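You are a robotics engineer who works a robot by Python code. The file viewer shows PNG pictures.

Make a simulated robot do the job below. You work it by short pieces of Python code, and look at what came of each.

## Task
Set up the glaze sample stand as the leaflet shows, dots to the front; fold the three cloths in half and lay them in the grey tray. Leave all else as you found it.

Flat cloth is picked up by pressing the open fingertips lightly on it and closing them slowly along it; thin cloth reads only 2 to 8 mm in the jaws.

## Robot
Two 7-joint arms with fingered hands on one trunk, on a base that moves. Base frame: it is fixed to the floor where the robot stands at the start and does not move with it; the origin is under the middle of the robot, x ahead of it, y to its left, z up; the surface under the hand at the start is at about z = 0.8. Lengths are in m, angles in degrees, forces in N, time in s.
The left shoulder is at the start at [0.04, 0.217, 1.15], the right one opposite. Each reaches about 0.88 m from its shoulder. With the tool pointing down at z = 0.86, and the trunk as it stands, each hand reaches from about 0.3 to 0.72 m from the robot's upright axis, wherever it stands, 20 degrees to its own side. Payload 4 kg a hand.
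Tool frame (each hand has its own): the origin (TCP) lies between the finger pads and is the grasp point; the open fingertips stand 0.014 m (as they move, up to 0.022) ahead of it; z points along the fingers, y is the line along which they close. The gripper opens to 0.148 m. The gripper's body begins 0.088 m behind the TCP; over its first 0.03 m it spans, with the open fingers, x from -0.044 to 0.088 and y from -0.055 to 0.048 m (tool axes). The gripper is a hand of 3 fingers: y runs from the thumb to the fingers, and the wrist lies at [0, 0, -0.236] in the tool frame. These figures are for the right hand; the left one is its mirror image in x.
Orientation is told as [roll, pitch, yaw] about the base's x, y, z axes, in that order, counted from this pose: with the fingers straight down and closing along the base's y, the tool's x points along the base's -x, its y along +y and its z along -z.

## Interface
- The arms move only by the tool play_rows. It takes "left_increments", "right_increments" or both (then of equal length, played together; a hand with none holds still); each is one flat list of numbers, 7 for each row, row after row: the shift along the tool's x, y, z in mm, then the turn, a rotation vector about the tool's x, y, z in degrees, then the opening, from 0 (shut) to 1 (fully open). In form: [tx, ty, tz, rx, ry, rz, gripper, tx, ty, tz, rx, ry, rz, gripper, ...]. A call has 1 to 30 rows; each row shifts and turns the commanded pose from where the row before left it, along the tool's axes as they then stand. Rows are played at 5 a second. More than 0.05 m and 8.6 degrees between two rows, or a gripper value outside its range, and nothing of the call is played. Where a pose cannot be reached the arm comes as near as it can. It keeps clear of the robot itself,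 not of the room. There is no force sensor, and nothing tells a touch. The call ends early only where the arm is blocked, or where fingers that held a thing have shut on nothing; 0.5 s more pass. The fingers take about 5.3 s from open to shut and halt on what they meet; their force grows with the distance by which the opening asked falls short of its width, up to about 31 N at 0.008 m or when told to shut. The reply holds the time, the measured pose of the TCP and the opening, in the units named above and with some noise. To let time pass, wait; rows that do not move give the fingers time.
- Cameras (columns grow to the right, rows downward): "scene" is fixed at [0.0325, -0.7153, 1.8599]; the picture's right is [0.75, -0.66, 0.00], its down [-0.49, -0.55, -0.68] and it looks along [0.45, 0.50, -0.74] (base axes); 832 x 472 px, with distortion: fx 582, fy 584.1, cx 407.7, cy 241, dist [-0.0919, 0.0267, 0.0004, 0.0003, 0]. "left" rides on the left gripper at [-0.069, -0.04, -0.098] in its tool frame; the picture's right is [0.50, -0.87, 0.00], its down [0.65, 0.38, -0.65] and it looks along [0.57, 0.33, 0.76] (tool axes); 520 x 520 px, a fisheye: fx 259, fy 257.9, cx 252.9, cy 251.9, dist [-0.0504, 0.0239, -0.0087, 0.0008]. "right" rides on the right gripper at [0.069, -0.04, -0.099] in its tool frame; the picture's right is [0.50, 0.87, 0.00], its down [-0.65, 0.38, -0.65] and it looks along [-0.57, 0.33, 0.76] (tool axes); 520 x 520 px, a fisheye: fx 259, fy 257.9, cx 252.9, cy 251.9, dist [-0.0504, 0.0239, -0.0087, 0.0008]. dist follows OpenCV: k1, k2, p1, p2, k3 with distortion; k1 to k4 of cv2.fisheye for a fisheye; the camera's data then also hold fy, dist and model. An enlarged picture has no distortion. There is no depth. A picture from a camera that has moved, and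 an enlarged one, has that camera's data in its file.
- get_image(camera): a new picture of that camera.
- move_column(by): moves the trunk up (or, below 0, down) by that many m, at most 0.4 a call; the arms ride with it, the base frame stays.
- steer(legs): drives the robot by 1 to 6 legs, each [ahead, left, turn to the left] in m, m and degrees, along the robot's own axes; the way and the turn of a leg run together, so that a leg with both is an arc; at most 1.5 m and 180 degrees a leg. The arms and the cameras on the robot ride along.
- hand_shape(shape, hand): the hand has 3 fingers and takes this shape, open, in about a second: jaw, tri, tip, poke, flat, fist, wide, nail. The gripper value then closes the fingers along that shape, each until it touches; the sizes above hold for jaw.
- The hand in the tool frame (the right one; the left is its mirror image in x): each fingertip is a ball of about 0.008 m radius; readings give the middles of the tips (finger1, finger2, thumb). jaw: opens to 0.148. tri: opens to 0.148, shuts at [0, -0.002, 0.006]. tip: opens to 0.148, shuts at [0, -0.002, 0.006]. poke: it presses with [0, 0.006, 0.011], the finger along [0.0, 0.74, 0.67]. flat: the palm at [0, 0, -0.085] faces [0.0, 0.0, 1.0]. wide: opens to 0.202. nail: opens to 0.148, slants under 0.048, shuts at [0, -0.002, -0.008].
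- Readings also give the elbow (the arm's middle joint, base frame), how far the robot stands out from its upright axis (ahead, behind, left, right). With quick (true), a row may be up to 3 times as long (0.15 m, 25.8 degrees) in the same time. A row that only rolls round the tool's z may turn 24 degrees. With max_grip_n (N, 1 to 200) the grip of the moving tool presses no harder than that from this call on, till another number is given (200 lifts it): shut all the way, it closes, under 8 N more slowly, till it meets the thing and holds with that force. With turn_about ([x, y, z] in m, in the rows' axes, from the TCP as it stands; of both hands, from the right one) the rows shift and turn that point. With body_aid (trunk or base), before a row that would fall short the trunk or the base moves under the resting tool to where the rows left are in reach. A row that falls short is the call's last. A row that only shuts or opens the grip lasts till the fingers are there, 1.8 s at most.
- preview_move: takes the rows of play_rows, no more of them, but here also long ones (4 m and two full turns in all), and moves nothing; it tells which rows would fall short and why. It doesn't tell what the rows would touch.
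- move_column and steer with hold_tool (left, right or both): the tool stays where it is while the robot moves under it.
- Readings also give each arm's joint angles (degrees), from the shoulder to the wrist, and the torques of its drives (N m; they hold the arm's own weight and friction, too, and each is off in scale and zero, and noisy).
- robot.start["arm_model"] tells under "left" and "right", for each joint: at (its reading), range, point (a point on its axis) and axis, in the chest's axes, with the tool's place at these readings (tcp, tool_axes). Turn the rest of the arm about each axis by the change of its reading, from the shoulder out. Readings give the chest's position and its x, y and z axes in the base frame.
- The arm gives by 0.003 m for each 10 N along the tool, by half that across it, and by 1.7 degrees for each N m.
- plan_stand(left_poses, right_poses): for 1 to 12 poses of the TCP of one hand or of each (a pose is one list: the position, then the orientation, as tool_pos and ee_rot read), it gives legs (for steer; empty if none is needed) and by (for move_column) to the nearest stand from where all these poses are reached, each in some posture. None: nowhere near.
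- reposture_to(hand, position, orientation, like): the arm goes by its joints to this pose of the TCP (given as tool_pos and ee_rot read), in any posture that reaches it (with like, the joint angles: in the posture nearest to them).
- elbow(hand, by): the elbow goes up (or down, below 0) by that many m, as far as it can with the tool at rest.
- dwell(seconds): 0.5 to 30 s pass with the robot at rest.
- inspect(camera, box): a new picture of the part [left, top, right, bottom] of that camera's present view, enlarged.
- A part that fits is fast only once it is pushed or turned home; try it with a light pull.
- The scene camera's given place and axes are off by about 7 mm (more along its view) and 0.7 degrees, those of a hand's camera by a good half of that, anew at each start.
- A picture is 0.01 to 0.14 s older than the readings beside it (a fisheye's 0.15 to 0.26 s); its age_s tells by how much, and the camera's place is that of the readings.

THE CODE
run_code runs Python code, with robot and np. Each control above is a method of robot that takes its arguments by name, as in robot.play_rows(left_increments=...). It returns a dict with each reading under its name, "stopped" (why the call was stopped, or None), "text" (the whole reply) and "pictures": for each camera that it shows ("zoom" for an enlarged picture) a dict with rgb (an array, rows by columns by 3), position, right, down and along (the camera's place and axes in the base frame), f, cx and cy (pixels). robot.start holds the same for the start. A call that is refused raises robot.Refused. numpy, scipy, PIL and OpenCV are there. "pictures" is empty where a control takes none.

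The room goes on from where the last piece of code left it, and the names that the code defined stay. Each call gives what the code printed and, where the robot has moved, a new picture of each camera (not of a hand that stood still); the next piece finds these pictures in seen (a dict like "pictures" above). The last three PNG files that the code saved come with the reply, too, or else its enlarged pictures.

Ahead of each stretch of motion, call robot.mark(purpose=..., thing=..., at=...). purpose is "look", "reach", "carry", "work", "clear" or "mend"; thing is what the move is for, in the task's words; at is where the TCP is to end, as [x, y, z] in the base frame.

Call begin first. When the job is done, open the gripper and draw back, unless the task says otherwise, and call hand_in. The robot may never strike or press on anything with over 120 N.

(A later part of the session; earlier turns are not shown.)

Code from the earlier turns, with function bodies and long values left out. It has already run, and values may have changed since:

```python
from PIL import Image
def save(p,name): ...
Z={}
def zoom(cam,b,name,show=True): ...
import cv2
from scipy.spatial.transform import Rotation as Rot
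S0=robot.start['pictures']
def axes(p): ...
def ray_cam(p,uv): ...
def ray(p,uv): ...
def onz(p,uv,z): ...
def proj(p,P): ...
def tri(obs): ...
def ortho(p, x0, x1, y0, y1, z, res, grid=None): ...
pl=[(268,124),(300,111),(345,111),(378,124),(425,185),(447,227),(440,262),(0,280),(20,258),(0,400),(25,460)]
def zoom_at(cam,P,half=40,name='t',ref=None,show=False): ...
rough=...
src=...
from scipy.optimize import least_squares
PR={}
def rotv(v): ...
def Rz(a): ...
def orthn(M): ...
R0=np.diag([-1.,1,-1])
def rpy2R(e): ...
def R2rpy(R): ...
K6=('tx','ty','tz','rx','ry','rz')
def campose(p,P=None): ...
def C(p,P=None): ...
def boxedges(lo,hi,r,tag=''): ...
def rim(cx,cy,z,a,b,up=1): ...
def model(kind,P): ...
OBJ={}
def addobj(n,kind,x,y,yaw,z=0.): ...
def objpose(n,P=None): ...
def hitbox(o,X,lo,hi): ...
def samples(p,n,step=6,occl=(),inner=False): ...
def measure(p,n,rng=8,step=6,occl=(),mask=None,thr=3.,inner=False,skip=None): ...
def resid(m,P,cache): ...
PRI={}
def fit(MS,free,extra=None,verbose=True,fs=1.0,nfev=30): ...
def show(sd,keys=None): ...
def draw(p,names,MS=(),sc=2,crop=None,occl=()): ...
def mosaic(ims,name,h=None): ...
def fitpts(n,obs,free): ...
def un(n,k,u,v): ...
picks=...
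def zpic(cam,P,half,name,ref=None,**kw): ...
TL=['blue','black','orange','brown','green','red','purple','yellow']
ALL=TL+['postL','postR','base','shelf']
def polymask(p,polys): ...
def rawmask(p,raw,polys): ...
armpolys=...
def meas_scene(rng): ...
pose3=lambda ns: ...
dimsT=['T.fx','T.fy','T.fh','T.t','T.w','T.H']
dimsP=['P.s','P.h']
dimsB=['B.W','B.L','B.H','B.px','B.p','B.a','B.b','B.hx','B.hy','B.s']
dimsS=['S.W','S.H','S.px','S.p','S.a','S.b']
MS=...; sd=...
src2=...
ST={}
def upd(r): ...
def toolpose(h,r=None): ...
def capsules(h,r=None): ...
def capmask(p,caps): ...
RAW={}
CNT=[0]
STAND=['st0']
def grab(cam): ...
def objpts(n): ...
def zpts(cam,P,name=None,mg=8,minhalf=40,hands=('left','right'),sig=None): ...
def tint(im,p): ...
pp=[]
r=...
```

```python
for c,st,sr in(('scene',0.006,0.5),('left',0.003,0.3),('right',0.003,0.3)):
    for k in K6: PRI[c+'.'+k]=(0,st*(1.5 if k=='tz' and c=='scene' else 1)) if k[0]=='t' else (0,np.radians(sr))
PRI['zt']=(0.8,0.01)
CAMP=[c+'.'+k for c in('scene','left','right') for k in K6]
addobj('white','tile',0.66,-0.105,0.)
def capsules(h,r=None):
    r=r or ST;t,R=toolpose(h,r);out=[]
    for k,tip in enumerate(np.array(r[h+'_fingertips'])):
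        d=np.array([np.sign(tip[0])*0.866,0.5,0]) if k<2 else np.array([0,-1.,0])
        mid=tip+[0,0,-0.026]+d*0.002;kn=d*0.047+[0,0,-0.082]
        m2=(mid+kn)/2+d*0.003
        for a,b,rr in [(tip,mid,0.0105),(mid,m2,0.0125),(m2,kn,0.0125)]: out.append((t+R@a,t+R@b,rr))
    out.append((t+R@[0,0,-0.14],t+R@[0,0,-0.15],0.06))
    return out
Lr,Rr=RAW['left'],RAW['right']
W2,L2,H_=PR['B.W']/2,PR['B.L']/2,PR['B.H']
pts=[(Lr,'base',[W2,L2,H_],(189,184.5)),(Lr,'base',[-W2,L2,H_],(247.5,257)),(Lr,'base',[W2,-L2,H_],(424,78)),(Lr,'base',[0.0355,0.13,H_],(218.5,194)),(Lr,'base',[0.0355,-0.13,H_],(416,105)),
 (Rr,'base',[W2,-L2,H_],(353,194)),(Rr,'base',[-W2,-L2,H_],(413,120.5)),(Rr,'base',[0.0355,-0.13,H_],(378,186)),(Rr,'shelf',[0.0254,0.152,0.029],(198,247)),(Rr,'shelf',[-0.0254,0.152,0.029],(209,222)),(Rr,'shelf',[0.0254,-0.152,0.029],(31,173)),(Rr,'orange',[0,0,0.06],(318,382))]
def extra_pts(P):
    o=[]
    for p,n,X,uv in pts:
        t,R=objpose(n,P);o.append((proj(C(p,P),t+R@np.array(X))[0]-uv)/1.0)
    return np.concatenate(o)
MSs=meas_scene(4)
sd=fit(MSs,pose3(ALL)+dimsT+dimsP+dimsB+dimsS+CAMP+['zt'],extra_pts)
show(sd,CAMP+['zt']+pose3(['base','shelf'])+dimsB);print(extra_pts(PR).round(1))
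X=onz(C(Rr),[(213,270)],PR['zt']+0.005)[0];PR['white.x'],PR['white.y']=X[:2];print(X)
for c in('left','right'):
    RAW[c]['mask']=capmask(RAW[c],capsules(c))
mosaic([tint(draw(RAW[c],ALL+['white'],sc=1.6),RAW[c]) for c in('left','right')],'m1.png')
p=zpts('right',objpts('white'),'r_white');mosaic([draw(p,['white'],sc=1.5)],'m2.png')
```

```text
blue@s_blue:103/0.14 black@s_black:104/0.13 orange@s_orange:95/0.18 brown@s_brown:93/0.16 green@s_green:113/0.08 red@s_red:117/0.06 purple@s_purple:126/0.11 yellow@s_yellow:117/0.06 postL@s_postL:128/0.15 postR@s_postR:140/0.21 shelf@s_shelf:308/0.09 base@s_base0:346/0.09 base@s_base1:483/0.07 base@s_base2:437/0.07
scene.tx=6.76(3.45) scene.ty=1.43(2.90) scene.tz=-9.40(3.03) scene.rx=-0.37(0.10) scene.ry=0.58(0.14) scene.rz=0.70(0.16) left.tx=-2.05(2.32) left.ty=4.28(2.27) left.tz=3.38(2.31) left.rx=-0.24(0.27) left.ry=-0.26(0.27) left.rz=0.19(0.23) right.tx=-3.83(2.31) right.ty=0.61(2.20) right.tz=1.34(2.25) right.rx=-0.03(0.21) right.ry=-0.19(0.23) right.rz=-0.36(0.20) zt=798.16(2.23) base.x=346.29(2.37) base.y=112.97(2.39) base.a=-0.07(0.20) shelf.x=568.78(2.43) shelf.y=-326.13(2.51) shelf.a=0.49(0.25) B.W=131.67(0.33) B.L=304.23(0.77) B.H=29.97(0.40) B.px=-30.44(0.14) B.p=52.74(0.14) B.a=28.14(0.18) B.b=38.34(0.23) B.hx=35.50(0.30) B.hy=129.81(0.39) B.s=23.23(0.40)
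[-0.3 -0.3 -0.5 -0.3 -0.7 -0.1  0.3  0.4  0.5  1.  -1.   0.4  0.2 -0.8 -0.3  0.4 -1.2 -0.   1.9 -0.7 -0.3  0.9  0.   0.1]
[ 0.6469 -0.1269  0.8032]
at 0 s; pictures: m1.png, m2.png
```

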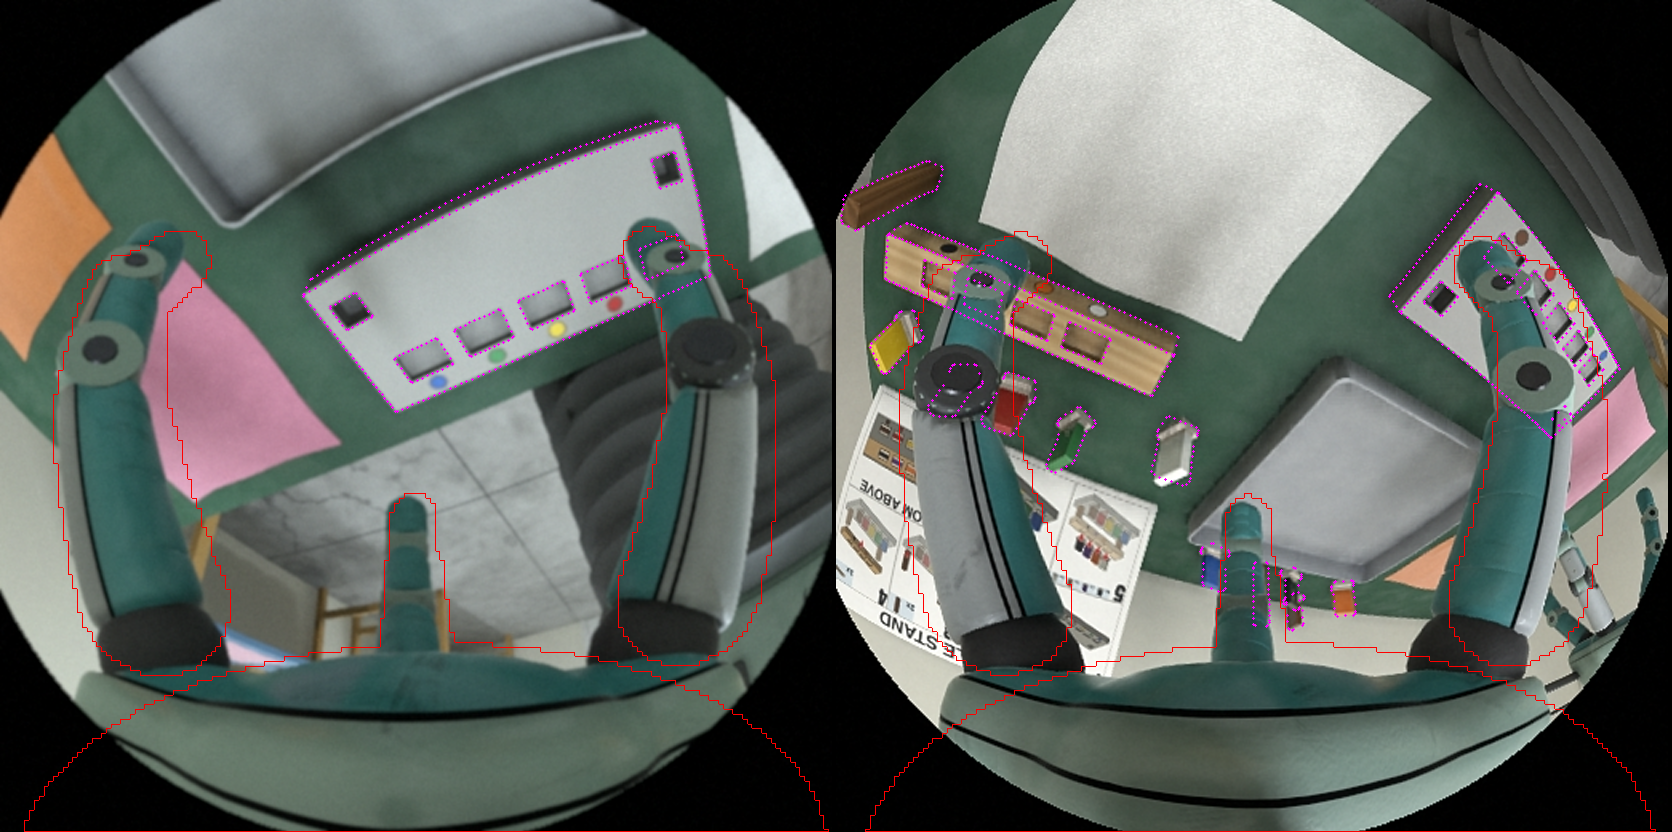

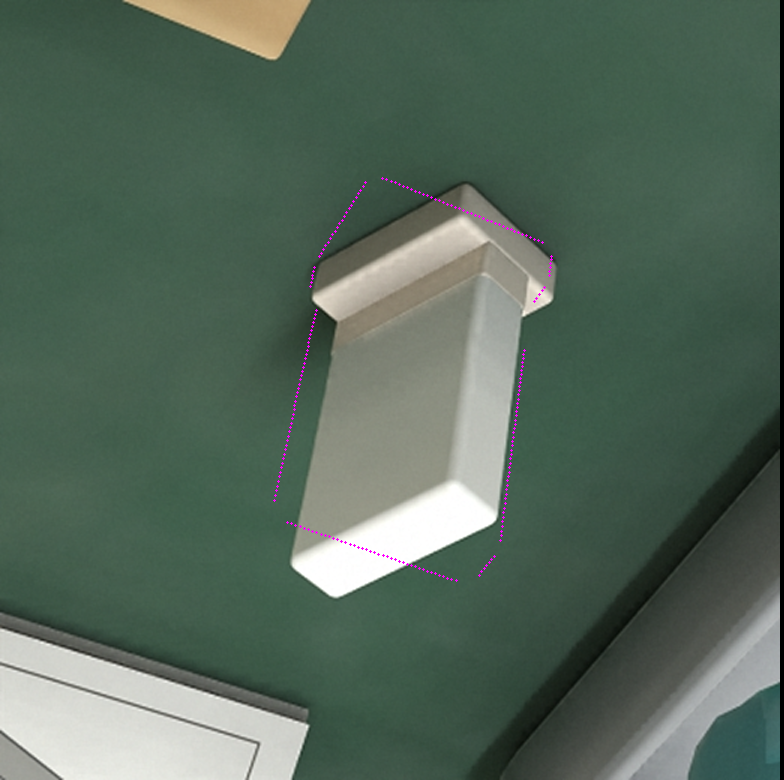

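```python
X=onz(C(p),np.array([(290,565),(457,480),(499,518)])/1.5,PR['zt']+0.065);ctr=(X[0]+X[2])/2;d=X[1]-X[0]
addobj('white','tile',ctr[0],ctr[1],np.arctan2(d[1],d[0])%np.pi-np.pi/2)
TL.append('white');ALL.append('white')
def basept(x,y,z=None):
    t,R=objpose('base');return t+R@np.array([x,y,PR['B.H'] if z is None else z])
VIEWS=[(Z['s_'+n],n) for n in TL[:-1]+['postL','postR','shelf']]+[(Z[f's_base{i}'],'base') for i in range(3)]
VIEWS.append((Z['r_white'],'white'))
for n in ['green','red','yellow','postR','orange','black']:
    VIEWS.append((zpts('right',objpts(n),'r_'+n,sig=1.5),n))
t,R=objpose('shelf')
VIEWS.append((zpts('right',t+np.array([[0.026,0.152,0.03],[-0.026,0.152,0],[0.026,0,0.03],[-0.026,0,0]])@R.T,'r_sh1',sig=1.5),'shelf'))
VIEWS.append((zpts('right',t+np.array([[0.026,-0.152,0.03],[-0.026,-0.152,0],[0.026,-0.08,0.03],[-0.026,-0.08,0]])@R.T,'r_sh2',sig=1.5),'shelf'))
VIEWS.append((zpts('right',[basept(0.066,-0.152),basept(-0.066,-0.152),basept(0.066,-0.152,0)],'r_b1',sig=1.5),'base'))
for k,(y0,y1) in enumerate([(0.152,0.03),(0.05,-0.07),(-0.06,-0.152)]):
    VIEWS.append((zpts('left',[basept(x,y) for x in(-0.066,0.066) for y in(y0,y1)],f'l_b{k}',sig=1.5),'base'))
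DIMS=dimsT+dimsP+dimsB+dimsS+['S.L','T.rf','T.rb','P.r']
PRI.update({'T.rf':(0.0012,0.0003),'T.rb':(0.002,0.0003),'P.r':(0.001,0.0003)})
for rng in (8,5,3):
    MS=[measure(p,n,rng if p['cam']!='scene' else 3,5,ALL) for p,n in VIEWS]
    sd=fit(MS,pose3(ALL)+DIMS+CAMP+['zt'],fs=max(0.7,rng/5),verbose=rng==3)
show(sd)
mosaic([tint(draw(Z[k],['base'],MS,1),Z[k]) for k in('l_b0','l_b2','r_b1')],'m1.png')
mosaic([tint(draw(Z[k],[n],MS,1),Z[k]) for k,n in(('r_sh1','shelf'),('r_white','white'),('r_postR','postR'))],'m2.png')
```

```text
blue@s_blue:80/0.14 black@s_black:83/0.11 orange@s_orange:76/0.13 brown@s_brown:73/0.11 green@s_green:89/0.13 red@s_red:92/0.09 purple@s_purple:99/0.16 yellow@s_yellow:92/0.08 postL@s_postL:102/0.14 postR@s_postR:111/0.21 shelf@s_shelf:258/0.10 base@s_base0:395/0.08 base@s_base1:556/0.07 base@s_base2:491/0.07 white@r_white:126/0.09 green@r_green:113/0.13 red@r_red:49/0.15 yellow@r_yellow:65/0.06 postR@r_postR:105/0.19 orange@r_orange:61/0.16 black@r_black:66/0.16 shelf@r_sh1:218/0.10 shelf@r_sh2:103/0.17 base@r_b1:225/0.09 base@l_b0:343/0.13 base@l_b1:290/0.13 base@l_b2:171/0.21
blue.x=851.86(3.78) blue.y=24.77(2.82) blue.a=-16.17(0.63) black.x=865.04(3.94) black.y=174.95(3.31) black.a=-33.86(0.51) orange.x=866.73(4.06) orange.y=293.33(3.84) orange.a=28.76(1.19) brown.x=958.81(4.54) brown.y=249.53(3.80) brown.a=-85.46(0.84) green.x=689.30(2.91) green.y=-228.93(2.52) green.a=62.21(0.48) red.x=674.03(2.87) red.y=-300.83(2.70) red.a=9.65(0.65) purple.x=693.04(3.01) purple.y=-369.20(2.98) purple.a=28.44(0.70) yellow.x=662.07(2.95) yellow.y=-454.79(3.33) yellow.a=-62.40(0.43) postL.x=863.91(3.91) postL.y=112.78(3.11) postL.a=25.30(1.12) postR.x=487.19(2.41) postR.y=-450.25(3.18) postR.a=-3.79(1.05) base.x=346.86(2.23) base.y=109.91(2.52) base.a=-0.05(0.18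) shelf.x=566.48(2.47) shelf.y=-323.50(2.67) shelf.a=0.59(0.19) white.x=644.97(2.68) white.y=-124.78(2.31) white.a=65.27(0.45) T.fx=25.97(0.26) T.fy=35.90(0.30) T.fh=9.75(0.35) T.t=12.01(0.20) T.w=35.89(0.29) T.H=64.95(0.48) P.s=21.63(0.24) P.h=104.91(0.81) B.W=130.00(0.89) B.L=300.20(2.04) B.H=29.64(0.34) B.px=-30.03(0.23) B.p=52.05(0.36) B.a=27.76(0.23) B.b=37.80(0.31) B.hx=35.03(0.30) B.hy=128.06(0.88) B.s=22.87(0.28) S.W=50.10(0.43) S.H=29.36(0.38) S.px=-0.34(0.17) S.p=51.99(0.37) S.a=28.15(0.29) S.b=38.08(0.36) S.L=299.94(2.05) T.rf=1.28(0.26) T.rb=2.02(0.24) P.r=1.00(0.29) scene.tx=5.18(3.13) scene.ty=1.18(2.44) scene.tz=3.80(7.12) scene.rx=-0.37(0.07) scene.ry=0.57(0.13) scene.rz=0.68(0.14) left.tx=0.10(2.56) left.ty=5.30(2.17) left.tz=3.57(2.13) left.rx=0.03(0.19) left.ry=-0.17(0.21) left.rz=0.44(0.17) right.tx=-4.22(2.14) right.ty=1.81(2.11) right.tz=2.18(2.14) right.rx=0.03(0.06) right.ry=0.06(0.13) right.rz=-0.24(0.14) zt=802.25(2.99)
at 0 s; pictures: m1.png, m2.png
```

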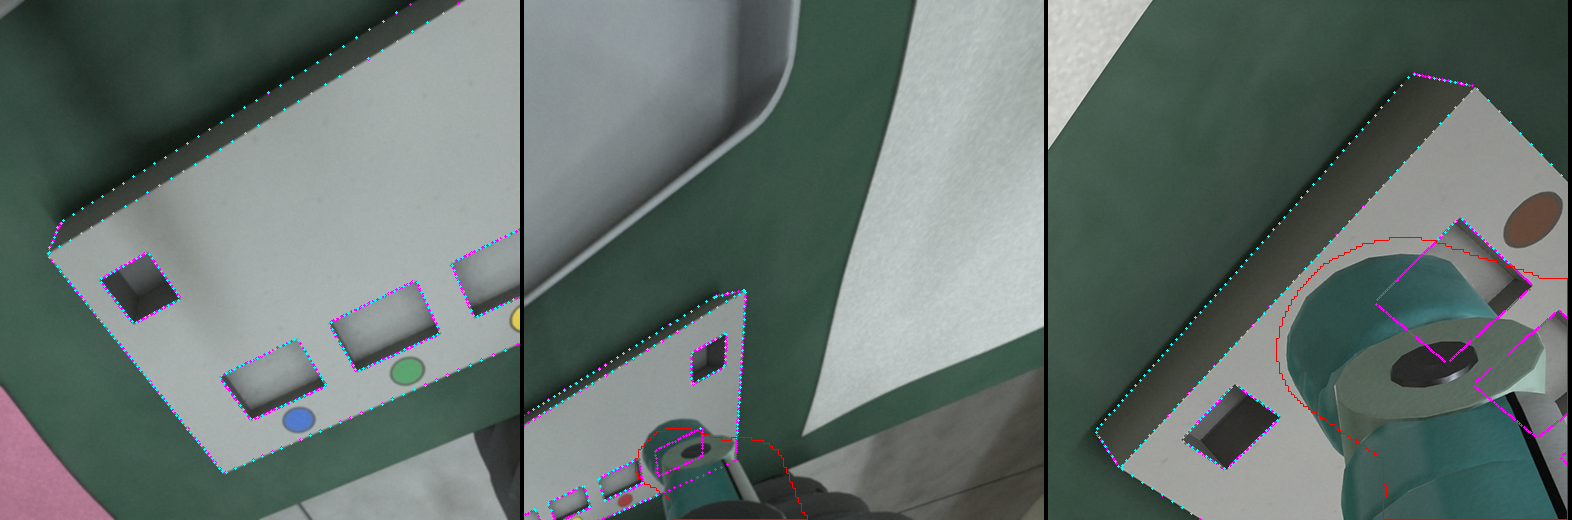

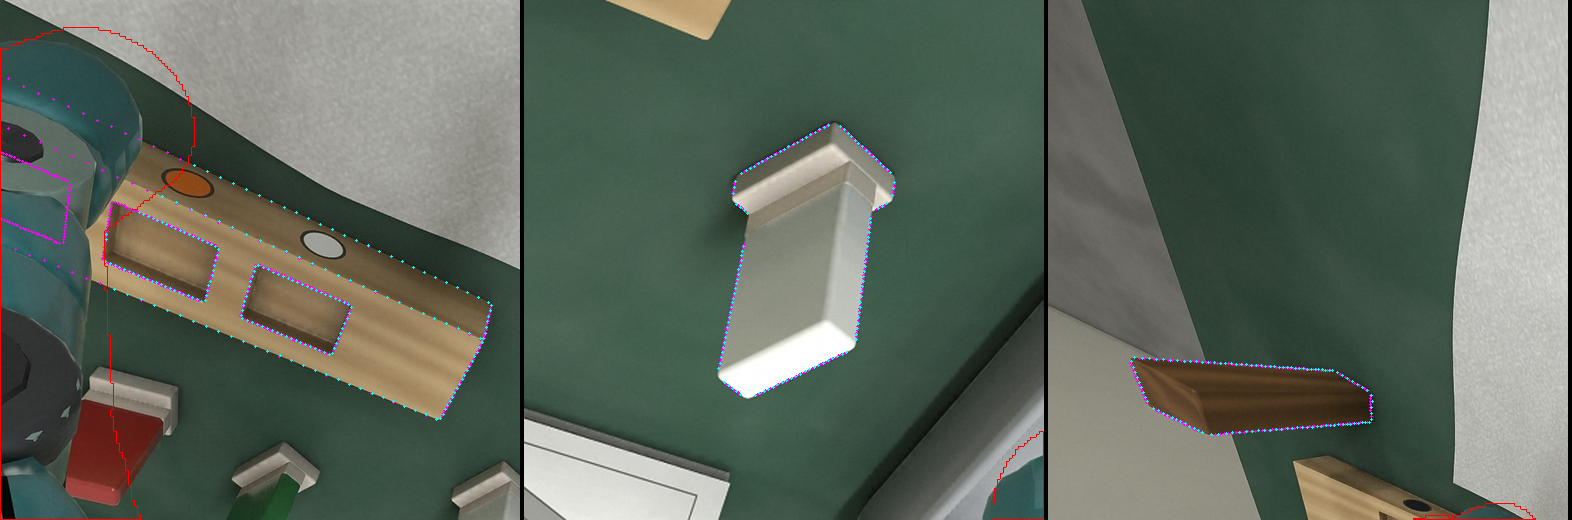

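```python
PRI.update({'B.L':(0.3,0.0002),'B.W':(0.13,0.0002),'S.L':(0.3,0.0002)})
sd=fit(MS,pose3(ALL)+DIMS+CAMP+['zt'],fs=0.7,verbose=False);show(sd)
src3=r'''
AM=robot.start['arm_model']
def _rot(ax,a):
    x,y,z=ax;K=np.array([[0,-z,y],[z,0,-x],[-y,x,0]]);return np.eye(3)+np.sin(a)*K+(1-np.cos(a))*K@K
ARM={h:dict(q0=np.radians(AM[h]['at']),rg=np.radians(AM[h]['range']),pt=np.array(AM[h]['point']),ax=np.array([np.array(a)/np.linalg.norm(a) for a in AM[h]['axis']]),tcp=np.array(AM[h]['tcp']),R=orthn(np.array(AM[h]['tool_axes']).T)) for h in('left','right')}
def fk(h,q):
    A=ARM[h];R=np.eye(3);t=np.zeros(3);pts=[];axs=[]
    for i in range(7):
        p=R@A['pt'][i]+t;a=R@A['ax'][i];pts.append(p);axs.append(a)
        Q=_rot(a,q[i]-A['q0'][i]);R=Q@R;t=Q@(t-p)+p
    return R@A['tcp']+t,R@A['R'],np.array(pts),np.array(axs)
def chest(stand):
    x,y,a,dz=stand;Q=Rz(np.radians(a));return np.array([x,y,1.1492+dz])+Q@[0.0051,0,0],Q@rotv([0,0.0044,0])
def ik(h,q,t,R,stand,it=60,null=0.0):
    c,Q=chest(stand);tl=Q.T@(t-c);Rl=Q.T@R;q=q.copy();rg=ARM[h]['rg'];mid=rg.mean(1);half=(rg[:,1]-rg[:,0])/2
    for k in range(it):
        p,Rc,pts,axs=fk(h,q);e=np.r_[tl-p,0.2*Rot.from_matrix(Rl@Rc.T).as_rotvec()]
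        if np.linalg.norm(e)<2e-4 and (null==0 or k>it*0.6): break
        J=np.r_[np.cross(axs,p-pts).T,0.2*axs.T];Ji=J.T@np.linalg.inv(J@J.T+1e-4*np.eye(6));dq=Ji@e
        if null and k<it*0.6: u=(q-mid)/half;dq+=(np.eye(7)-Ji@J)@(-null*u**5)
        dq*=min(1,0.4/np.abs(dq).max());q=np.clip(q+dq,rg[:,0]+0.02,rg[:,1]-0.02)
    return q,np.linalg.norm(e)
def cur_stand():
    x,y,a=ST['robot x, y, heading'];cp=np.array(ST['chest position']);ax=np.array(ST['chest axes'][0]);a=np.degrees(np.arctan2(ax[1],ax[0]))
    o=cp-Rz(np.radians(a))@[0.0051,0,0]
    return (o[0],o[1],a,cp[2]-1.1492)
def curq(h): return np.radians(ST[h+'_joint angles'])
'''
open('lib3.py','w').write(src3);exec(src3)
for h in('left','right'):
    p,R,pts,_=fk(h,curq(h));c,Q=chest((0,0,0,0));print(c+Q@p,ST[h+'_tool_pos'],R2rpy(Q@R),c+Q@pts[3],np.linalg.norm(pts[3]-pts[1]),np.linalg.norm(pts[5]-pts[3]))
    for e in (2,10,20,30,60,120,144):
        q=curq(h);q[3]=np.radians(e);pts=fk(h,q)[2];print(e,round(np.linalg.norm(pts[5]-pts[1]),3),end='; ')
sc=C(S0['scene']);zt=PR['zt']
def cz(name,uv,z): return onz(C(Z[name]),uv,z)
print('\ntable front',cz('body',[(300,108),(520,365),(620,470)],zt),cz('rb',[(0,20),(370,510)],zt),cz('lb',[(0,166),(340,32)],zt))
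print('table corners',onz(sc,[(322,69),(664,297),(107,181)],zt))
print('plate',cz('body',pl,1.03))
zoom('left',[110,270,400,430],'room');zoom('scene',[60,150,220,290],'leg');zoom('scene',[200,380,400,472],'wheel')
```

```text
blue.x=851.78(2.24) blue.y=24.72(2.69) blue.a=-16.17(0.63) black.x=864.94(2.40) black.y=174.86(2.75) black.a=-33.86(0.51) orange.x=866.62(2.57) orange.y=293.20(2.79) orange.a=28.77(1.19) brown.x=958.69(2.55) brown.y=249.41(2.99) brown.a=-85.46(0.84) green.x=689.27(2.15) green.y=-228.91(2.37) green.a=62.21(0.48) red.x=674.01(2.19) red.y=-300.81(2.35) red.a=9.65(0.65) purple.x=693.03(2.26) purple.y=-369.16(2.38) purple.a=28.45(0.70) yellow.x=662.06(2.36) yellow.y=-454.74(2.34) yellow.a=-62.40(0.43) postL.x=863.81(2.35) postL.y=112.69(2.76) postL.a=25.31(1.12) postR.x=487.19(2.33) postR.y=-450.20(2.16) postR.a=-3.79(1.05) base.x=346.85(2.21) base.y=109.81(2.10) base.a=-0.05(0.18) shelf.x=566.47(2.19) shelf.y=-323.46(2.22) shelf.a=0.59(0.19) white.x=644.94(2.10) white.y=-124.78(2.30) white.a=65.27(0.45) T.fx=25.97(0.19) T.fy=35.90(0.18) T.fh=9.74(0.34) T.t=12.00(0.18) T.w=35.89(0.16) T.H=64.94(0.22) P.s=21.63(0.20) P.h=104.91(0.43) B.W=129.98(0.14) B.L=300.04(0.18) B.H=29.66(0.27) B.px=-30.02(0.11) B.p=52.03(0.08) B.a=27.75(0.14) B.b=37.78(0.18) B.hx=35.02(0.19) B.hy=128.01(0.19) B.s=22.86(0.23) S.W=50.09(0.26) S.H=29.35(0.33) S.px=-0.34(0.17) S.p=51.99(0.12) S.a=28.15(0.22) S.b=38.07(0.25) S.L=299.97(0.19) T.rf=1.27(0.26) T.rb=2.02(0.24) P.r=1.00(0.29) scene.tx=5.06(2.98) scene.ty=1.05(2.42) scene.tz=3.95(2.31) scene.rx=-0.38(0.07) scene.ry=0.57(0.13) scene.rz=0.68(0.14) left.tx=0.19(2.13) left.ty=5.25(2.16) left.tz=3.57(2.11) left.rx=0.02(0.19) left.ry=-0.16(0.21) left.rz=0.44(0.17) right.tx=-4.19(2.08) right.ty=1.84(2.02) right.tz=2.18(2.11) right.rx=0.03(0.06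) right.ry=0.05(0.13) right.rz=-0.25(0.14) zt=802.31(2.06)
[0.4141 0.1714 0.9979] [0.4189, 0.1714, 0.9954] [ 0.0775 -0.0863  0.0197] [0.3326 0.4343 1.1868] 0.36651789660371437 0.27936157636497033
2 0.644; 10 0.646; 20 0.644; 30 0.637; 60 0.589; 120 0.381; 144 0.269; [ 0.4115 -0.1784  1.0111] [0.4155, -0.1787, 1.0083] [ 0.0302 -0.2543  0.022 ] [ 0.3313 -0.4372  1.177 ] 0.3664854833103562 0.2793978648754243
2 0.644; 10 0.646; 20 0.644; 30 0.637; 60 0.589; 120 0.381; 144 0.269; 
table front [[ 0.2101  0.3911  0.8023]
 [ 0.2162 -0.1951  0.8023]
 [ 0.2266 -0.3789  0.8023]] [[ 0.2183 -0.2545  0.8023]
 [ 0.2128  0.2969  0.8023]] [[ 0.2192  0.6228  0.8023]
 [ 0.2103 -0.1176  0.8023]]
table corners [[ 0.9966  0.7565  0.8023]
 [ 0.9968 -0.5369  0.8023]
 [ 0.2197  0.7141  0.8023]]
plate [[ 0.1326  0.1536  1.03  ]
 [ 0.1706  0.1471  1.03  ]
 [ 0.2112  0.1098  1.03  ]
 [ 0.2304  0.0637  1.03  ]
 [ 0.2241 -0.0545  1.03  ]
 [ 0.2118 -0.1208  1.03  ]
 [ 0.1824 -0.1541  1.03  ]
 [-0.1688  0.1389  1.03  ]
 [-0.1453  0.1536  1.03  ]
 [-0.207  -0.0027  1.03  ]
 [-0.2067 -0.0795  1.03  ]]
room 1.22 times; it has an f, cx and cy of its own (520, 520, 3)
leg 3.28 times; it has an f, cx and cy of its own (474, 832, 3)
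wheel 4.05 times; it has an f, cx and cy of its own (474, 832, 3)
at 0 s; pictures: room.png, leg.png, wheel.png
```

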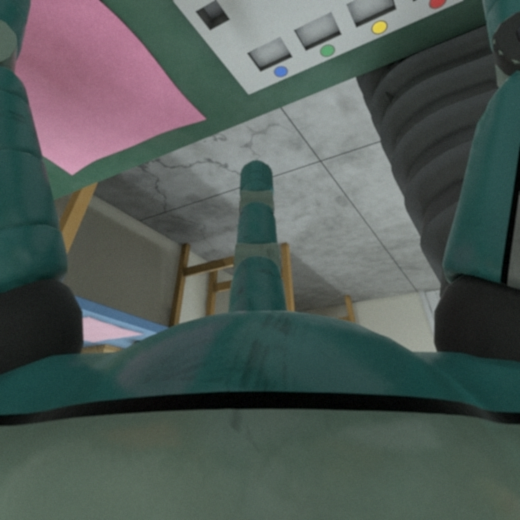

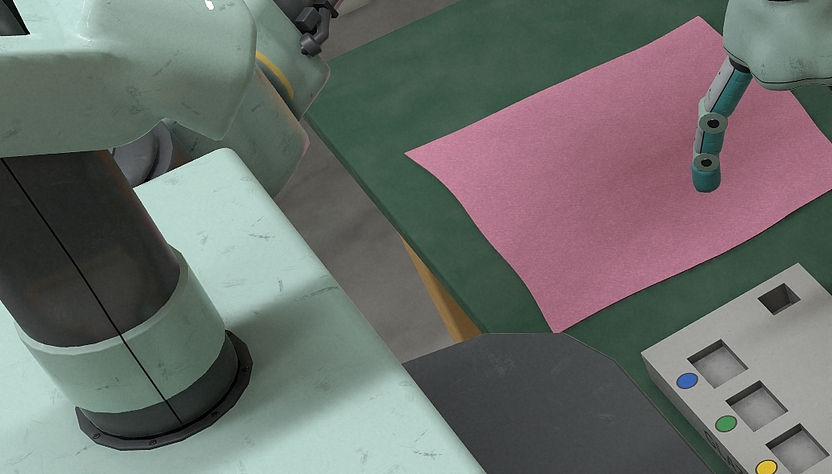

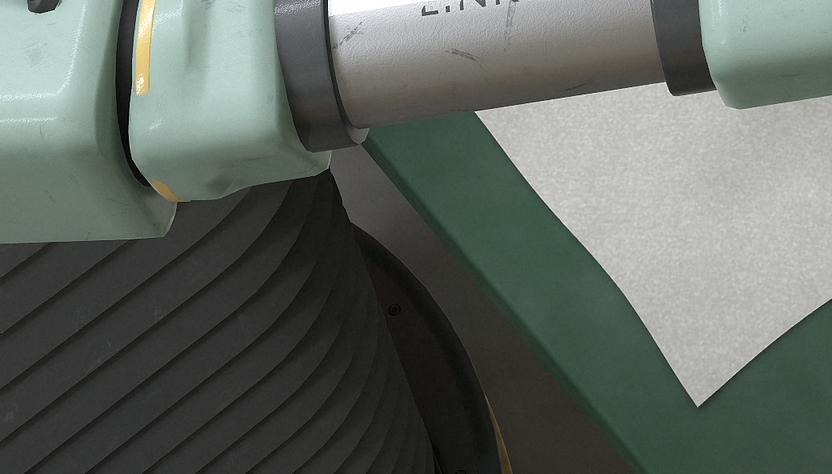

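```python
Z['room']['cam']='left';Z['leg']['cam']='scene';Z['wheel']['cam']='scene'
print('room',cz('room',[(186,245),(284,245),(213,272),(349,297),(97,195),(440,290)],0.0))
for uv in [(400,232),(450,340),(482,333)]:
    v=ray(C(Z['leg']),uv)[0];o=C(Z['leg'])['position'];print([np.round(o+v*(x-o[0])/v[0],3) for x in(0.23,0.25,0.28)])
for uv in [(96,185),(70,250)]:
    v=ray(C(Z['room']),uv)[0];o=C(Z['room'])['position'];print('L',[np.round(o+v*(x-o[0])/v[0],3) for x in(0.23,0.25,0.28)])
print('wheel',cz('wheel',[(355,226),(430,290),(480,380),(505,470)],0.25))
src4=r'''
def toolR(yawn,s,tau):
    # tool y = s*normal ; wrist displaced along +width for tau>0
    n=np.array([np.cos(yawn),np.sin(yawn),0]);w=np.array([-n[1],n[0],0]);t=np.radians(tau)
    z=-np.array([0,0,1.])*np.cos(t)-w*np.sin(t);y=s*n;return np.array([np.cross(y,z),y,z]).T
def selfclear(h,q):
    p,R,pts,_=fk(h,q);out=9
    segs=[(pts[2]*0.6+pts[3]*0.4,pts[3],0.055),(pts[3],pts[5],0.05),(pts[5],p-R[:,2]*0.1,0.06),(p-R[:,2]*0.09,p,0.035)]
    for a,b,r in segs:
        X=a+np.linspace(0,1,6)[:,None]*(b-a)
        d1=np.linalg.norm(np.maximum(np.abs(X-[0,0,0])-[0.085,0.135,0.11],0),axis=1)
        e=np.maximum(np.linalg.norm(np.maximum(np.abs(X[:,:2])-[0.13,0.065],0),axis=1)-0.09,0);d2=np.hypot(e,np.maximum(X[:,2]+0.12,0))
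        d3=np.linalg.norm(np.maximum(np.abs(X-[0.02,0,0.3])-[0.1,0.1,0.2],0),axis=1)
        out=min(out,d1.min()-r,d2.min()-r,d3.min()-r)
    return out
def margin(h,q):
    rg=ARM[h]['rg'];return np.degrees(np.minimum(q-rg[:,0],rg[:,1]-q).min())
def wristd(h,t,R,stand):
    c,Q=chest(stand);return np.linalg.norm(t-0.236*R[:,2]-(c+Q@ARM[h]['pt'][1]))
def solve(h,t,R,stand,n=4,rs=np.random.RandomState(0)):
    d=wristd(h,t,R,stand)
    if d>0.64 or d<0.275: return None
    best=None;c,Q=chest(stand)
    for k in range(n):
        q=ARM[h]['q0'].copy()
        if k: q[4:]=rs.uniform(-2.3,2.3,3);q[:3]+=rs.uniform(-.5,.5,3)
        q,e=ik(h,q,t,R,stand,50,0.3)
        if e>1e-3: continue
        el=(c+Q@fk(h,q)[2][3])[2];sc_=min(margin(h,q)/200,selfclear(h,q),el-0.93)
        if best is None or sc_>best[0]: best=(sc_,q)
    return best
'''
open('lib4.py','w').write(src4);exec(src4)
def pocket(i): return basept(PR['B.px'],(2-i)*PR['B.p'])
def hole(s): return basept(PR['B.hx'],s*PR['B.hy'])
TG={'blue':pocket(0)+[0,0,.04],'green':pocket(1)+[0,0,.04],'yellow':pocket(2)+[0,0,.04],'red':pocket(3)+[0,0,.04],'brown':pocket(4)+[0,0,.04],'postL':hole(1)+[0,0,.065],'postR':hole(-1)+[0,0,.065]}
for i,n in enumerate(['white','orange','purple','black']): TG[n]=basept(0.035,(1.5-i)*0.052)+[0,0,0.14]
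def hsup(a): a=np.radians(abs(a));return 0.13*np.cos(a)+0.065*np.sin(a)+0.09
def mintilt(h,n,stand,dmax=0.628,dmin=0.31):
    best=None
    for yo in ([0] if OBJ[n]=='tile' else [0,np.pi/2]):
      for tau in sorted(range(-50,51,5),key=abs):
        R=toolR(PR[n+'.a']+yo,1,tau);t=objpose(n)[0]+[0,0,0.05 if OBJ[n]=='tile' else 0.09]
        if wristd(h,t,R,stand)>dmax: continue
        if any(dmin<wristd(h,TG[n],toolR(0,1,f*tau),stand)<dmax for f in(1,-1)):
            if best is None or abs(tau)<abs(best): best=tau
            break
    return best
names=['blue','brown','postL','black','orange','green','yellow','red','white','purple','postR']
print(names)
for h,heads,ys in(('left',[-45,-60,-75,-90],np.arange(0.0,0.55,0.05)),('right',[0,30,60,75,90],np.arange(-0.45,0.1,0.05))):
    for a in heads:
        for y in ys:
            st=(0.215-hsup(a)-(0.012 if a else -0.005),y,a,0.0);res=[mintilt(h,n,st) for n in names]
            if sum(r is not None for r in res[:5])>=3 or (a==0 and abs(y)<0.01): print(h,a,round(y,2),res)
```

```text
room [[-1.5113  1.9421  0.    ]
 [-1.9158  1.262   0.    ]
 [-2.1025  2.0949  0.    ]
 [-3.4524  1.2535  0.    ]
 [-0.6173  1.9617  0.    ]
 [-3.7201  0.3645  0.    ]]
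[array([0.23 , 0.637, 0.706]), array([0.25 , 0.778, 0.586]), array([0.28 , 0.989, 0.407])]
[array([0.23 , 0.664, 0.545]), array([0.25 , 0.808, 0.409]), array([0.28 , 1.023, 0.204])]
[array([0.23 , 0.493, 0.698]), array([0.25 , 0.618, 0.578]), array([0.28 , 0.807, 0.397])]
L [array([0.23 , 0.569, 0.821]), array([0.25 , 0.535, 0.842]), array([0.28 , 0.483, 0.874])]
L [array([0.23 , 0.566, 0.919]), array([0.25 , 0.532, 0.932]), array([0.28 , 0.481, 0.953])]
wheel [[ 0.265   0.0682  0.25  ]
 [ 0.2769 -0.0065  0.25  ]
 [ 0.2651 -0.0813  0.25  ]
 [ 0.2416 -0.1412  0.25  ]]
['blue', 'brown', 'postL', 'black', 'orange', 'green', 'yellow', 'red', 'white', 'purple', 'postR']
left -60 0.05 [None, -45, 35, -45, None, None, None, None, None, None, 30]
left -60 0.1 [None, -40, 50, -30, None, None, None, 45, None, 45, 20]
left -60 0.25 [None, -40, 45, None, 25, 35, None, None, 30, None, None]
left -60 0.3 [None, -45, 35, None, 25, None, None, None, 15, None, None]
left -60 0.35 [None, -50, 45, None, 25, None, None, None, 25, None, None]
left -75 0.25 [None, -30, None, -10, 40, 50, None, 30, None, 50, 45]
left -75 0.3 [None, -30, 50, -20, 25, 35, None, 45, 40, None, None]
left -75 0.35 [None, -30, 40, None, 10, 40, None, None, 25, None, None]
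left -75 0.4 [None, -35, 25, None, 10, None, None, None, 20, None, None]
left -75 0.45 [None, -40, 35, None, 15, None, None, None, 30, None, None]
left -90 0.15 [-50, -50, 40, None, None, None, None, None, None, None, 40]
left -90 0.3 [None, -20, None, -15, 45, 50, None, 25, None, 40, 35]
left -90 0.35 [None, -20, None, -5, 30, 40, None, 35, 45, None, None]
left -90 0.4 [None, -25, 45, -5, 15, 35, None, None, 30, None, None]
left -90 0.45 [None, -25, 30, None, 5, None, None, None, 15, None, None]
left -90 0.5 [None, -30, 25, None, 0, None, None, None, 25, None, None]
right 0 -0.0 [None, None, None, None, None, 10, -20, 20, 0, 20, 0]
right 60 -0.1 [-35, None, 25, -45, None, 0, -5, -15, 0, 0, -25]
right 60 -0.05 [-30, None, 20, -35, None, 0, -15, -25, 0, -10, -40]
right 60 -0.0 [-30, None, 20, -40, None, -15, -25, 40, 0, 25, 50]
right 75 -0.25 [-25, None, 30, -50, None, 0, 0, 0, 0, 0, -10]
right 75 -0.2 [-20, None, 25, -40, None, 0, 0, -10, 0, 0, -20]
right 75 -0.15 [-10, None, 15, -30, None, 0, -5, -20, 0, -5, -35]
right 75 -0.1 [-5, None, 15, -35, None, -5, -20, -30, 0, -20, -45]
right 75 -0.05 [-5, None, 10, -50, None, -20, -30, -45, -5, 35, None]
right 90 -0.35 [-20, None, 30, -50, None, 0, 0, 0, 0, 0, 0]
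right 90 -0.3 [-15, None, 20, -35, None, 0, 0, 0, 0, 0, -15]
right 90 -0.25 [-5, None, 15, -30, None, 0, 0, -10, 0, 0, -25]
right 90 -0.2 [0, None, 10, -25, None, 0, -10, -25, 0, -10, -40]
right 90 -0.15 [0, None, 5, -40, None, -10, -20, -35, 0, -25, -50]
at 0 s; pictures: none, as the robot has not moved
```

```python
src5=r'''
from scipy.spatial.transform import Slerp
def interp(a,b,n):
    sl=Slerp([0,1],Rot.from_matrix([a[1],b[1]]));return [(a[0]+(b[0]-a[0])*f,sl(f).as_matrix()) for f in np.linspace(0,1,n+1)[1:]]
def track(h,q,poses,stand,null=0.05):
    mm=999;scl=9;err=0;Q=[]
    for t,R in poses:
        q,e=ik(h,q,t,R,stand,14,null);mm=min(mm,margin(h,q));scl=min(scl,selfclear(h,q));err=max(err,e);Q.append(q)
    return q,mm,scl,err,Q
def yawpath(a,b,turn,n):
    # rotate about the vertical by 'turn' (rad) and slerp the rest
    rest=Slerp([0,1],Rot.from_matrix([a[1],Rz(-turn)@b[1]]))
    return [(a[0]+(b[0]-a[0])*f,Rz(turn*f)@rest(f).as_matrix()) for f in np.linspace(0,1,n+1)[1:]]
def tyaw(R): return np.arctan2(R[1,1],R[0,1])-np.pi/2
wrap=lambda a:(a+np.pi)%(2*np.pi)-np.pi
'''
open('lib5.py','w').write(src5);exec(src5)
st=(0,0,0,0);cur=toolpose('right')
for n in ['green','yellow','red','white','purple']:
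  for s in(1,-1):
    for tau in(-30,-20,-10,0,10,20,30):
        Rg=toolR(PR[n+'.a'],s,tau);tg=objpose(n)[0]+[0,0,0.052];d=wristd('right',tg,Rg,st)
        if d>0.635: continue
        q,mm,scl,err,_=track('right',curq('right'),yawpath(cur,(tg,Rg),wrap(tyaw(Rg)-tyaw(cur[1])),8),st)
        if err>2e-3: print(n,s,tau,'pick fail');continue
        o=f'{n} s{s} tau{tau} d{d:.3f} yaw{np.degrees(wrap(tyaw(Rg))):.0f} m{mm:.0f} q{np.degrees(q).round()}'
        for f in(0,np.pi):
            turn=wrap(f-PR[n+'.a']);Rp=Rz(turn)@Rg
            q2,mm,scl,err,_=track('right',q,yawpath((tg+[0,0,.08],Rg),(TG[n]+[0,0,.03],Rp),turn,8),st)
            if err<2e-3: o+=f' | turn{np.degrees(turn):.0f} m{mm:.0f} c{scl:.3f} {np.degrees(q2).round()}'
        print(o)
```

```text
green s1 tau10 d0.616 yaw-28 m31 q[  86.   19.  -95.   46. -124.   92.  119.] | turn118 m16 c0.047 [  96.   -7.  -98.  107. -115.   84.   90.]
green s1 tau20 d0.583 yaw-28 m28 q[  85.   24.  -95.   62. -136.   88.  134.] | turn118 m22 c0.039 [  92.   -1.  -98.  114. -121.   76.   96.]
green s1 tau30 d0.554 yaw-28 m15 q[  84.   27.  -96.   73. -149.   88.  146.] | turn118 m19 c0.034 [  88.    5.  -97.  120. -128.   68.  101.]
green s-1 tau10 d0.616 yaw152 m34 q[  90.   18. -108.   46. -110.   85.  -58.] | turn-62 m3 c0.065 [  97.  -20.  -99.   90. -115.  107.   73.] | turn118 m15 c0.047 [ 100.   -8. -102.  107. -110.   77.  -88.]
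green s-1 tau20 d0.583 yaw152 m34 q[  92.   23. -112.   62. -120.   77.  -39.] | turn118 m21 c0.039 [  99.   -2. -103.  114. -115.   66.  -79.]
green s-1 tau30 d0.554 yaw152 m29 q[  94.   24. -118.   73. -131.   73.  -22.] | turn118 m20 c0.034 [  98.    3. -107.  120. -122.   53.  -69.]
yellow 1 -30 pick fail
yellow 1 -20 pick fail
yellow s-1 tau-30 d0.602 yaw28 m28 q[ 76.  52. -80.  54. -99.  67.  40.] | turn62 m14 c0.032 [  82.   14.  -91.  127. -132.   76.   94.]
yellow s-1 tau-20 d0.620 yaw28 m29 q[  81.   45.  -87.   44. -104.   78.   36.] | turn62 m18 c0.032 [  88.    8.  -94.  122. -126.   83.   93.]
red s1 tau10 d0.632 yaw-80 m15 q[  84.   19.  -91.   35. -133.  103.  155.] | turn170 m20 c0.032 [  95.    9.  -99.  124. -119.   85.   91.]
red s1 tau20 d0.625 yaw-80 m10 q[  85.   18.  -95.   40. -141.  105.  162.] | turn170 m12 c0.032 [  92.   16.  -98.  129. -123.   77.   94.]
red s1 tau30 d0.622 yaw-80 m5 q[  85.   15. -100.   42. -148.  108.  167.] | turn170 m6 c0.032 [  88.   22.  -98.  133. -128.   67.   97.]
red s-1 tau10 d0.632 yaw100 m33 q[  89.   18. -110.   35. -112.   95.  -21.] | turn-10 m19 c0.033 [  97.   -4. -100.  111. -116.  105.   80.] | turn170 m20 c0.032 [ 102.    8. -105.  124. -113.   75.  -85.]
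red s-1 tau20 d0.625 yaw100 m32 q[  91.   16. -115.   40. -119.   95.  -12.] | turn-10 m12 c0.034 [  99.  -11. -103.  103. -113.  112.   75.] | turn170 m13 c0.032 [ 102.   14. -108.  129. -117.   62.  -78.]
red s-1 tau30 d0.622 yaw100 m26 q[  91.   13. -121.   43. -124.   97.   -6.] | turn-10 m5 c0.037 [ 101.  -18. -108.   95. -112.  119.   68.] | turn170 m7 c0.032 [ 103.   18. -114.  133. -125.   47.  -68.]
white s1 tau0 d0.615 yaw-25 m32 q[  86.   12.  -95.   47. -119.  100.  119.] | turn115 m8 c0.066 [ 109.  -15.  -95.   79. -101.  100.   62.]
white s1 tau10 d0.582 yaw-25 m30 q[  86.   16.  -95.   63. -130.   96.  134.] | turn115 m14 c0.087 [ 106.   -9.  -92.   89. -102.   91.   70.]
white s1 tau20 d0.551 yaw-25 m23 q[  85.   18.  -96.   74. -141.   95.  146.] | turn115 m21 c0.109 [ 102.   -2.  -90.   97. -105.   81.   76.]
white s1 tau30 d0.525 yaw-25 m11 q[  85.   19.  -98.   83. -153.   96.  155.] | turn115 m17 c0.118 [  98.    3.  -89.  104. -107.   71.   82.]
white s-1 tau0 d0.615 yaw155 m32 q[  90.   11. -108.   47. -105.   93.  -58.] | turn-65 m8 c0.069 [ 107.  -15.  -93.   79. -105.  104.   61.] | turn115 m7 c0.062 [ 111.  -16.  -98.   79.  -97.   98. -118.]
white s-1 tau10 d0.582 yaw155 m33 q[  93.   15. -110.   63. -113.   84.  -40.] | turn115 m14 c0.082 [ 109.   -9.  -96.   89.  -97.   86. -110.]
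white s-1 tau20 d0.551 yaw155 m33 q[  95.   16. -114.   74. -123.   80.  -25.] | turn115 m20 c0.100 [ 107.   -3.  -96.   97.  -97.   73. -102.]
white s-1 tau30 d0.525 yaw155 m27 q[  97.   15. -120.   83. -134.   78.   -9.] | turn115 m26 c0.115 [107.   3. -98. 104. -96.  58. -95.]
purple s1 tau20 d0.624 yaw-62 m26 q[  85.   25.  -95.   41. -136.   93.  143.] | turn152 m27 c0.111 [ 102.   14.  -90.  113. -104.   81.   76.]
purple s1 tau30 d0.606 yaw-62 m17 q[  84.   27.  -97.   52. -147.   94.  155.] | turn152 m18 c0.108 [  98.   20.  -89.  118. -105.   71.   79.]
purple s-1 tau20 d0.624 yaw118 m33 q[  90.   24. -112.   41. -118.   85.  -33.] | turn-28 m11 c0.068 [ 112.  -12. -101.   85. -106.  119.   52.] | turn152 m27 c0.111 [ 107.   14.  -96.  113.  -98.   73. -103.]
purple s-1 tau30 d0.606 yaw118 m28 q[  92.   25. -118.   52. -127.   83.  -18.] | turn-28 m3 c0.048 [ 114.  -20. -108.   77. -107.  127.   43.] | turn152 m20 c0.108 [107.  19. -99. 118. -97.  59. -98.]
at 0 s; pictures: none, as the robot has not moved
```

```python
src6=r'''
GR={'left':1.0,'right':1.0};CMD={}
def sstep(x): x=np.clip(x,0,1);return x*x*(3-2*x)
def poly(pts,blend=0.05,n=300):
    pts=[np.array(p,float) for p in pts];D=[pts[0]]
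    for i in range(1,len(pts)-1):
        a,b,c=pts[i-1:i+2];la,lc=np.linalg.norm(b-a),np.linalg.norm(c-b);bl=blend[i-1] if np.ndim(blend) else blend
        ra=min(bl,la*(0.9 if i==1 else 0.5));rc=min(bl,lc*(0.9 if i==len(pts)-2 else 0.5))
        p0=b+(a-b)/la*ra;p2=b+(c-b)/lc*rc
        for f in np.linspace(0,1,20): D.append((1-f)**2*p0+2*f*(1-f)*b+f*f*p2)
    D.append(pts[-1]);D=np.array(D);s=np.r_[0,np.cumsum(np.linalg.norm(np.diff(D,axis=0),axis=1)+1e-12)]
    u=np.linspace(0,s[-1],n+1);return np.stack([np.interp(u,s,D[:,k]) for k in range(3)],1),s[-1]
def path(start,vias,R1,turn=None,rot=(0,1),blend=0.05,v=0.04,w=7.5,N=None,minN=2,ramp=2.0):
    t0,Ra=start;P,L=poly([t0]+list(vias),blend);u=np.linspace(0,1,len(P))
    x=np.clip((u-rot[0])/(rot[1]-rot[0]),0,1);f=x if rot==(0,1) else 0.5*x+0.5*sstep(x)
    if turn is None: turn=wrap(tyaw(R1)-tyaw(Ra))
    rest=Slerp([0,1],Rot.from_matrix([Ra,Rz(-turn)@R1]));Rf=lambda g:Rot.from_rotvec(np.outer(g*turn,[0,0,1]))*rest(g)
    RR=Rf(f);dth=np.degrees((RR[:-1].inv()*RR[1:]).magnitude());ds=np.linalg.norm(np.diff(P,axis=0),axis=1)
    c=np.r_[0,np.cumsum(np.maximum(np.maximum(ds/v,dth/w),1e-9))]
    if N is None: N=max(minN,int(np.ceil(c[-1]+ramp)))
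    k=np.arange(N)+0.5;sp=np.minimum(1,np.minimum(k,N-k)/max(ramp,0.5));cc=np.cumsum(sp)/sp.sum()*c[-1]
    uu=np.interp(cc,c,u);T=np.stack([np.interp(uu,u,P[:,j]) for j in range(3)],1);RR=Rf(np.clip(np.interp(uu,u,f),0,1)).as_matrix()
    return list(zip(T,RR))
def rows(start,poses,g):
    t,R=start;o=[];g=[g]*len(poses) if np.ndim(g)==0 else g
    for (t1,R1),gg in zip(poses,g):
        o+=list(R.T@(t1-t)*1000)+list(Rot.from_matrix(R.T@R1).as_rotvec(degrees=True))+[float(gg)];t,R=t1,R1
    return [round(float(x),4) for x in o]
def start(h): return CMD.get(h) or toolpose(h)
def _kw(plan):
    n=max(len(p) for p,_ in plan.values());kw={}
    for h,(p,g) in plan.items():
        g=[g]*len(p) if np.ndim(g)==0 else list(g);p=list(p)+[p[-1]]*(n-len(p));g=g+[g[-1]]*(n-len(g));kw[h+'_increments']=rows(start(h),p,g)
    return kw,n
def preview(**plan):
    kw,n=_kw(plan);r=robot.preview_move(**{k:v[:210] for k,v in kw.items()});print('preview',n,'rows:',r['text']);return r
def state(hs=('left','right')):
    for h in hs:
        t,R=toolpose(h);s=f"{h} {t} {ST[h+'_ee_rot']} open {ST[h+'_opening']} q {ST[h+'_joint angles']} elbow {ST[h+'_elbow']}"
        if h in CMD: s+=f' err {np.round((t-CMD[h][0])*1000,1)} {np.round(Rot.from_matrix(R@CMD[h][1].T).as_rotvec(degrees=True),2)}'
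        print(s);print('   tips',np.round(np.array(ST[h+'_fingertips'])*1000,1).tolist(),'tq',ST[h+'_joint torques'])
    print('t',ST['time'],'base',ST['robot x, y, heading'],'chest',ST['chest position'],'stopped',ST['stopped'])
def play(opts=None,quiet=False,**plan):
    kw,n=_kw(plan)
    for a in range(0,n,30):
        r=upd(robot.play_rows(**{k:v[a*7:(a+30)*7] for k,v in kw.items()},**(opts or {})))
        if r['stopped']: break
    for h,(p,g) in plan.items():
        GR[h]=g if np.ndim(g)==0 else g[-1];CMD[h]=p[-1]
        if r['stopped']: CMD.pop(h)
    if r['stopped']: print('STOPPED',r['text'])
    if not quiet: state(tuple(plan))
    return r
def mark(purpose,thing,at): robot.mark(purpose=purpose,thing=thing,at=[round(float(x),4) for x in at])
def simtrack(h,poses):
    q,mm,scl,err,Q=track(h,curq(h),poses,cur_stand());print(f'sim {h}: margin {mm:.0f} selfclear {scl:.3f} err {err:.4f} q {np.degrees(q).round()}')
def tilegrasp(n,s,tau,depth=0.011):
    R=toolR(PR[n+'.a'],s,tau);t=objpose(n)[0]+[0,0,PR['T.H']-depth]
    t=t+R[:,1]*0.0047
    return t,R
'''
open('lib6.py','w').write(src6);exec(src6)
tg,Rg=tilegrasp('green',1,15)
pre=tg-Rg[:,2]*0.05
pR=path(start('right'),[pre-Rg[:,2]*0.05,pre],Rg,v=0.025)
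RL=rpy2R([0,0,100]);pL=path(start('left'),[[0.48,0.40,1.0]],RL,N=max(len(pR),17))
pR=path(start('right'),[pre-Rg[:,2]*0.05,pre],Rg,N=len(pL))
print(tg,pre,R2rpy(Rg),len(pR))
simtrack('right',pR);simtrack('left',pL)
preview(right=(pR,0.28),left=(pL,0.28))
```

```text
[ 0.6915 -0.2248  0.8563] [ 0.68   -0.2187  0.9046] [  0.     -15.     -27.7881] 17
sim right: margin 27 selfclear 0.149 err 0.0000 q [  93.   23. -101.   61. -123.   91.  130.]
sim left: margin 26 selfclear 0.166 err 0.0000 q [ 110.   61. -103.   95. -118.  115.    4.]
preview 17 rows: every row is in reach
left fingertips at the last pose, as now bent (base frame): [[0.426, 0.463, 0.995], [0.451, 0.323, 0.995], [0.56, 0.414, 0.995]]
right fingertips at the last pose, as now bent (base frame): [[0.639, -0.151, 0.882], [0.76, -0.215, 0.919], [0.642, -0.292, 0.9]]
at 0 s; pictures: scene
```

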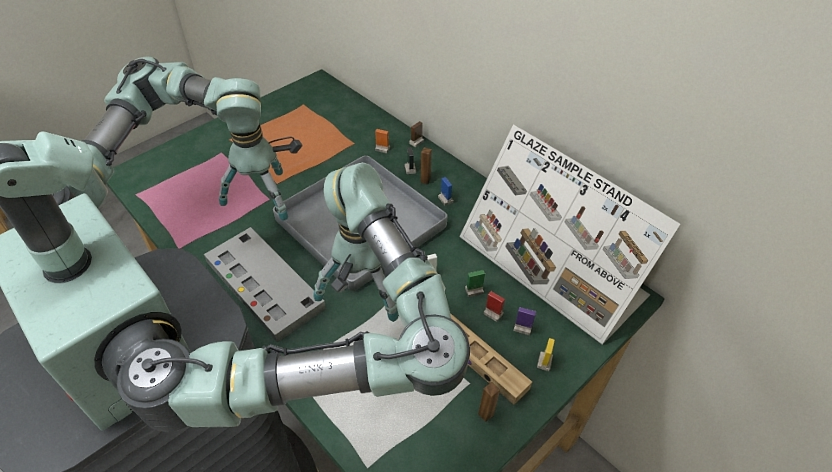

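```python
pL=path(start('left'),[[0.48,0.40,1.0]],RL,N=18);pR=path(start('right'),[pre-Rg[:,2]*0.05,pre],Rg,N=18)
mark('reach','green glaze tile',pre)
play(right=(pR,0.28),left=(pL,0.28))
```

```text
right [ 0.6787 -0.2188  0.906 ] [0.1, -14.9, -27.7] open 0.0416 q [84.6, 24.5, -81.0, 63.6, -144.7, 105.9, 122.5] elbow [0.384, -0.341, 1.123] err [-1.3 -0.1  1.4] [0.13 0.04 0.11]
   tips [[24.9, 15.4, 6.1], [-25.6, 14.6, 6.6], [-0.3, -29.3, 5.8]] tq [20.06, -0.89, 3.78, 0.39, -0.01, 0.4, 0.0]
left [0.479  0.4001 1.0011] [0.0, 0.1, 99.8] open 0.0403 q [94.4, 62.4, -79.4, 96.2, -134.0, 130.9, -3.4] elbow [0.234, 0.527, 1.17] err [-1.   0.1  1.1] [-0.1  -0.02 -0.2 ]
   tips [[-24.6, 14.4, 6.7], [24.7, 13.8, 6.2], [-0.8, -27.5, 5.9]] tq [21.27, -2.37, 6.8, 0.16, 0.05, 0.0, -0.15]
t 4.9 base [0.0001, 0.0037, 0.1] chest [0.0055, 0.0011, 1.1492] stopped None
at 5 s; pictures: scene, right, left
```

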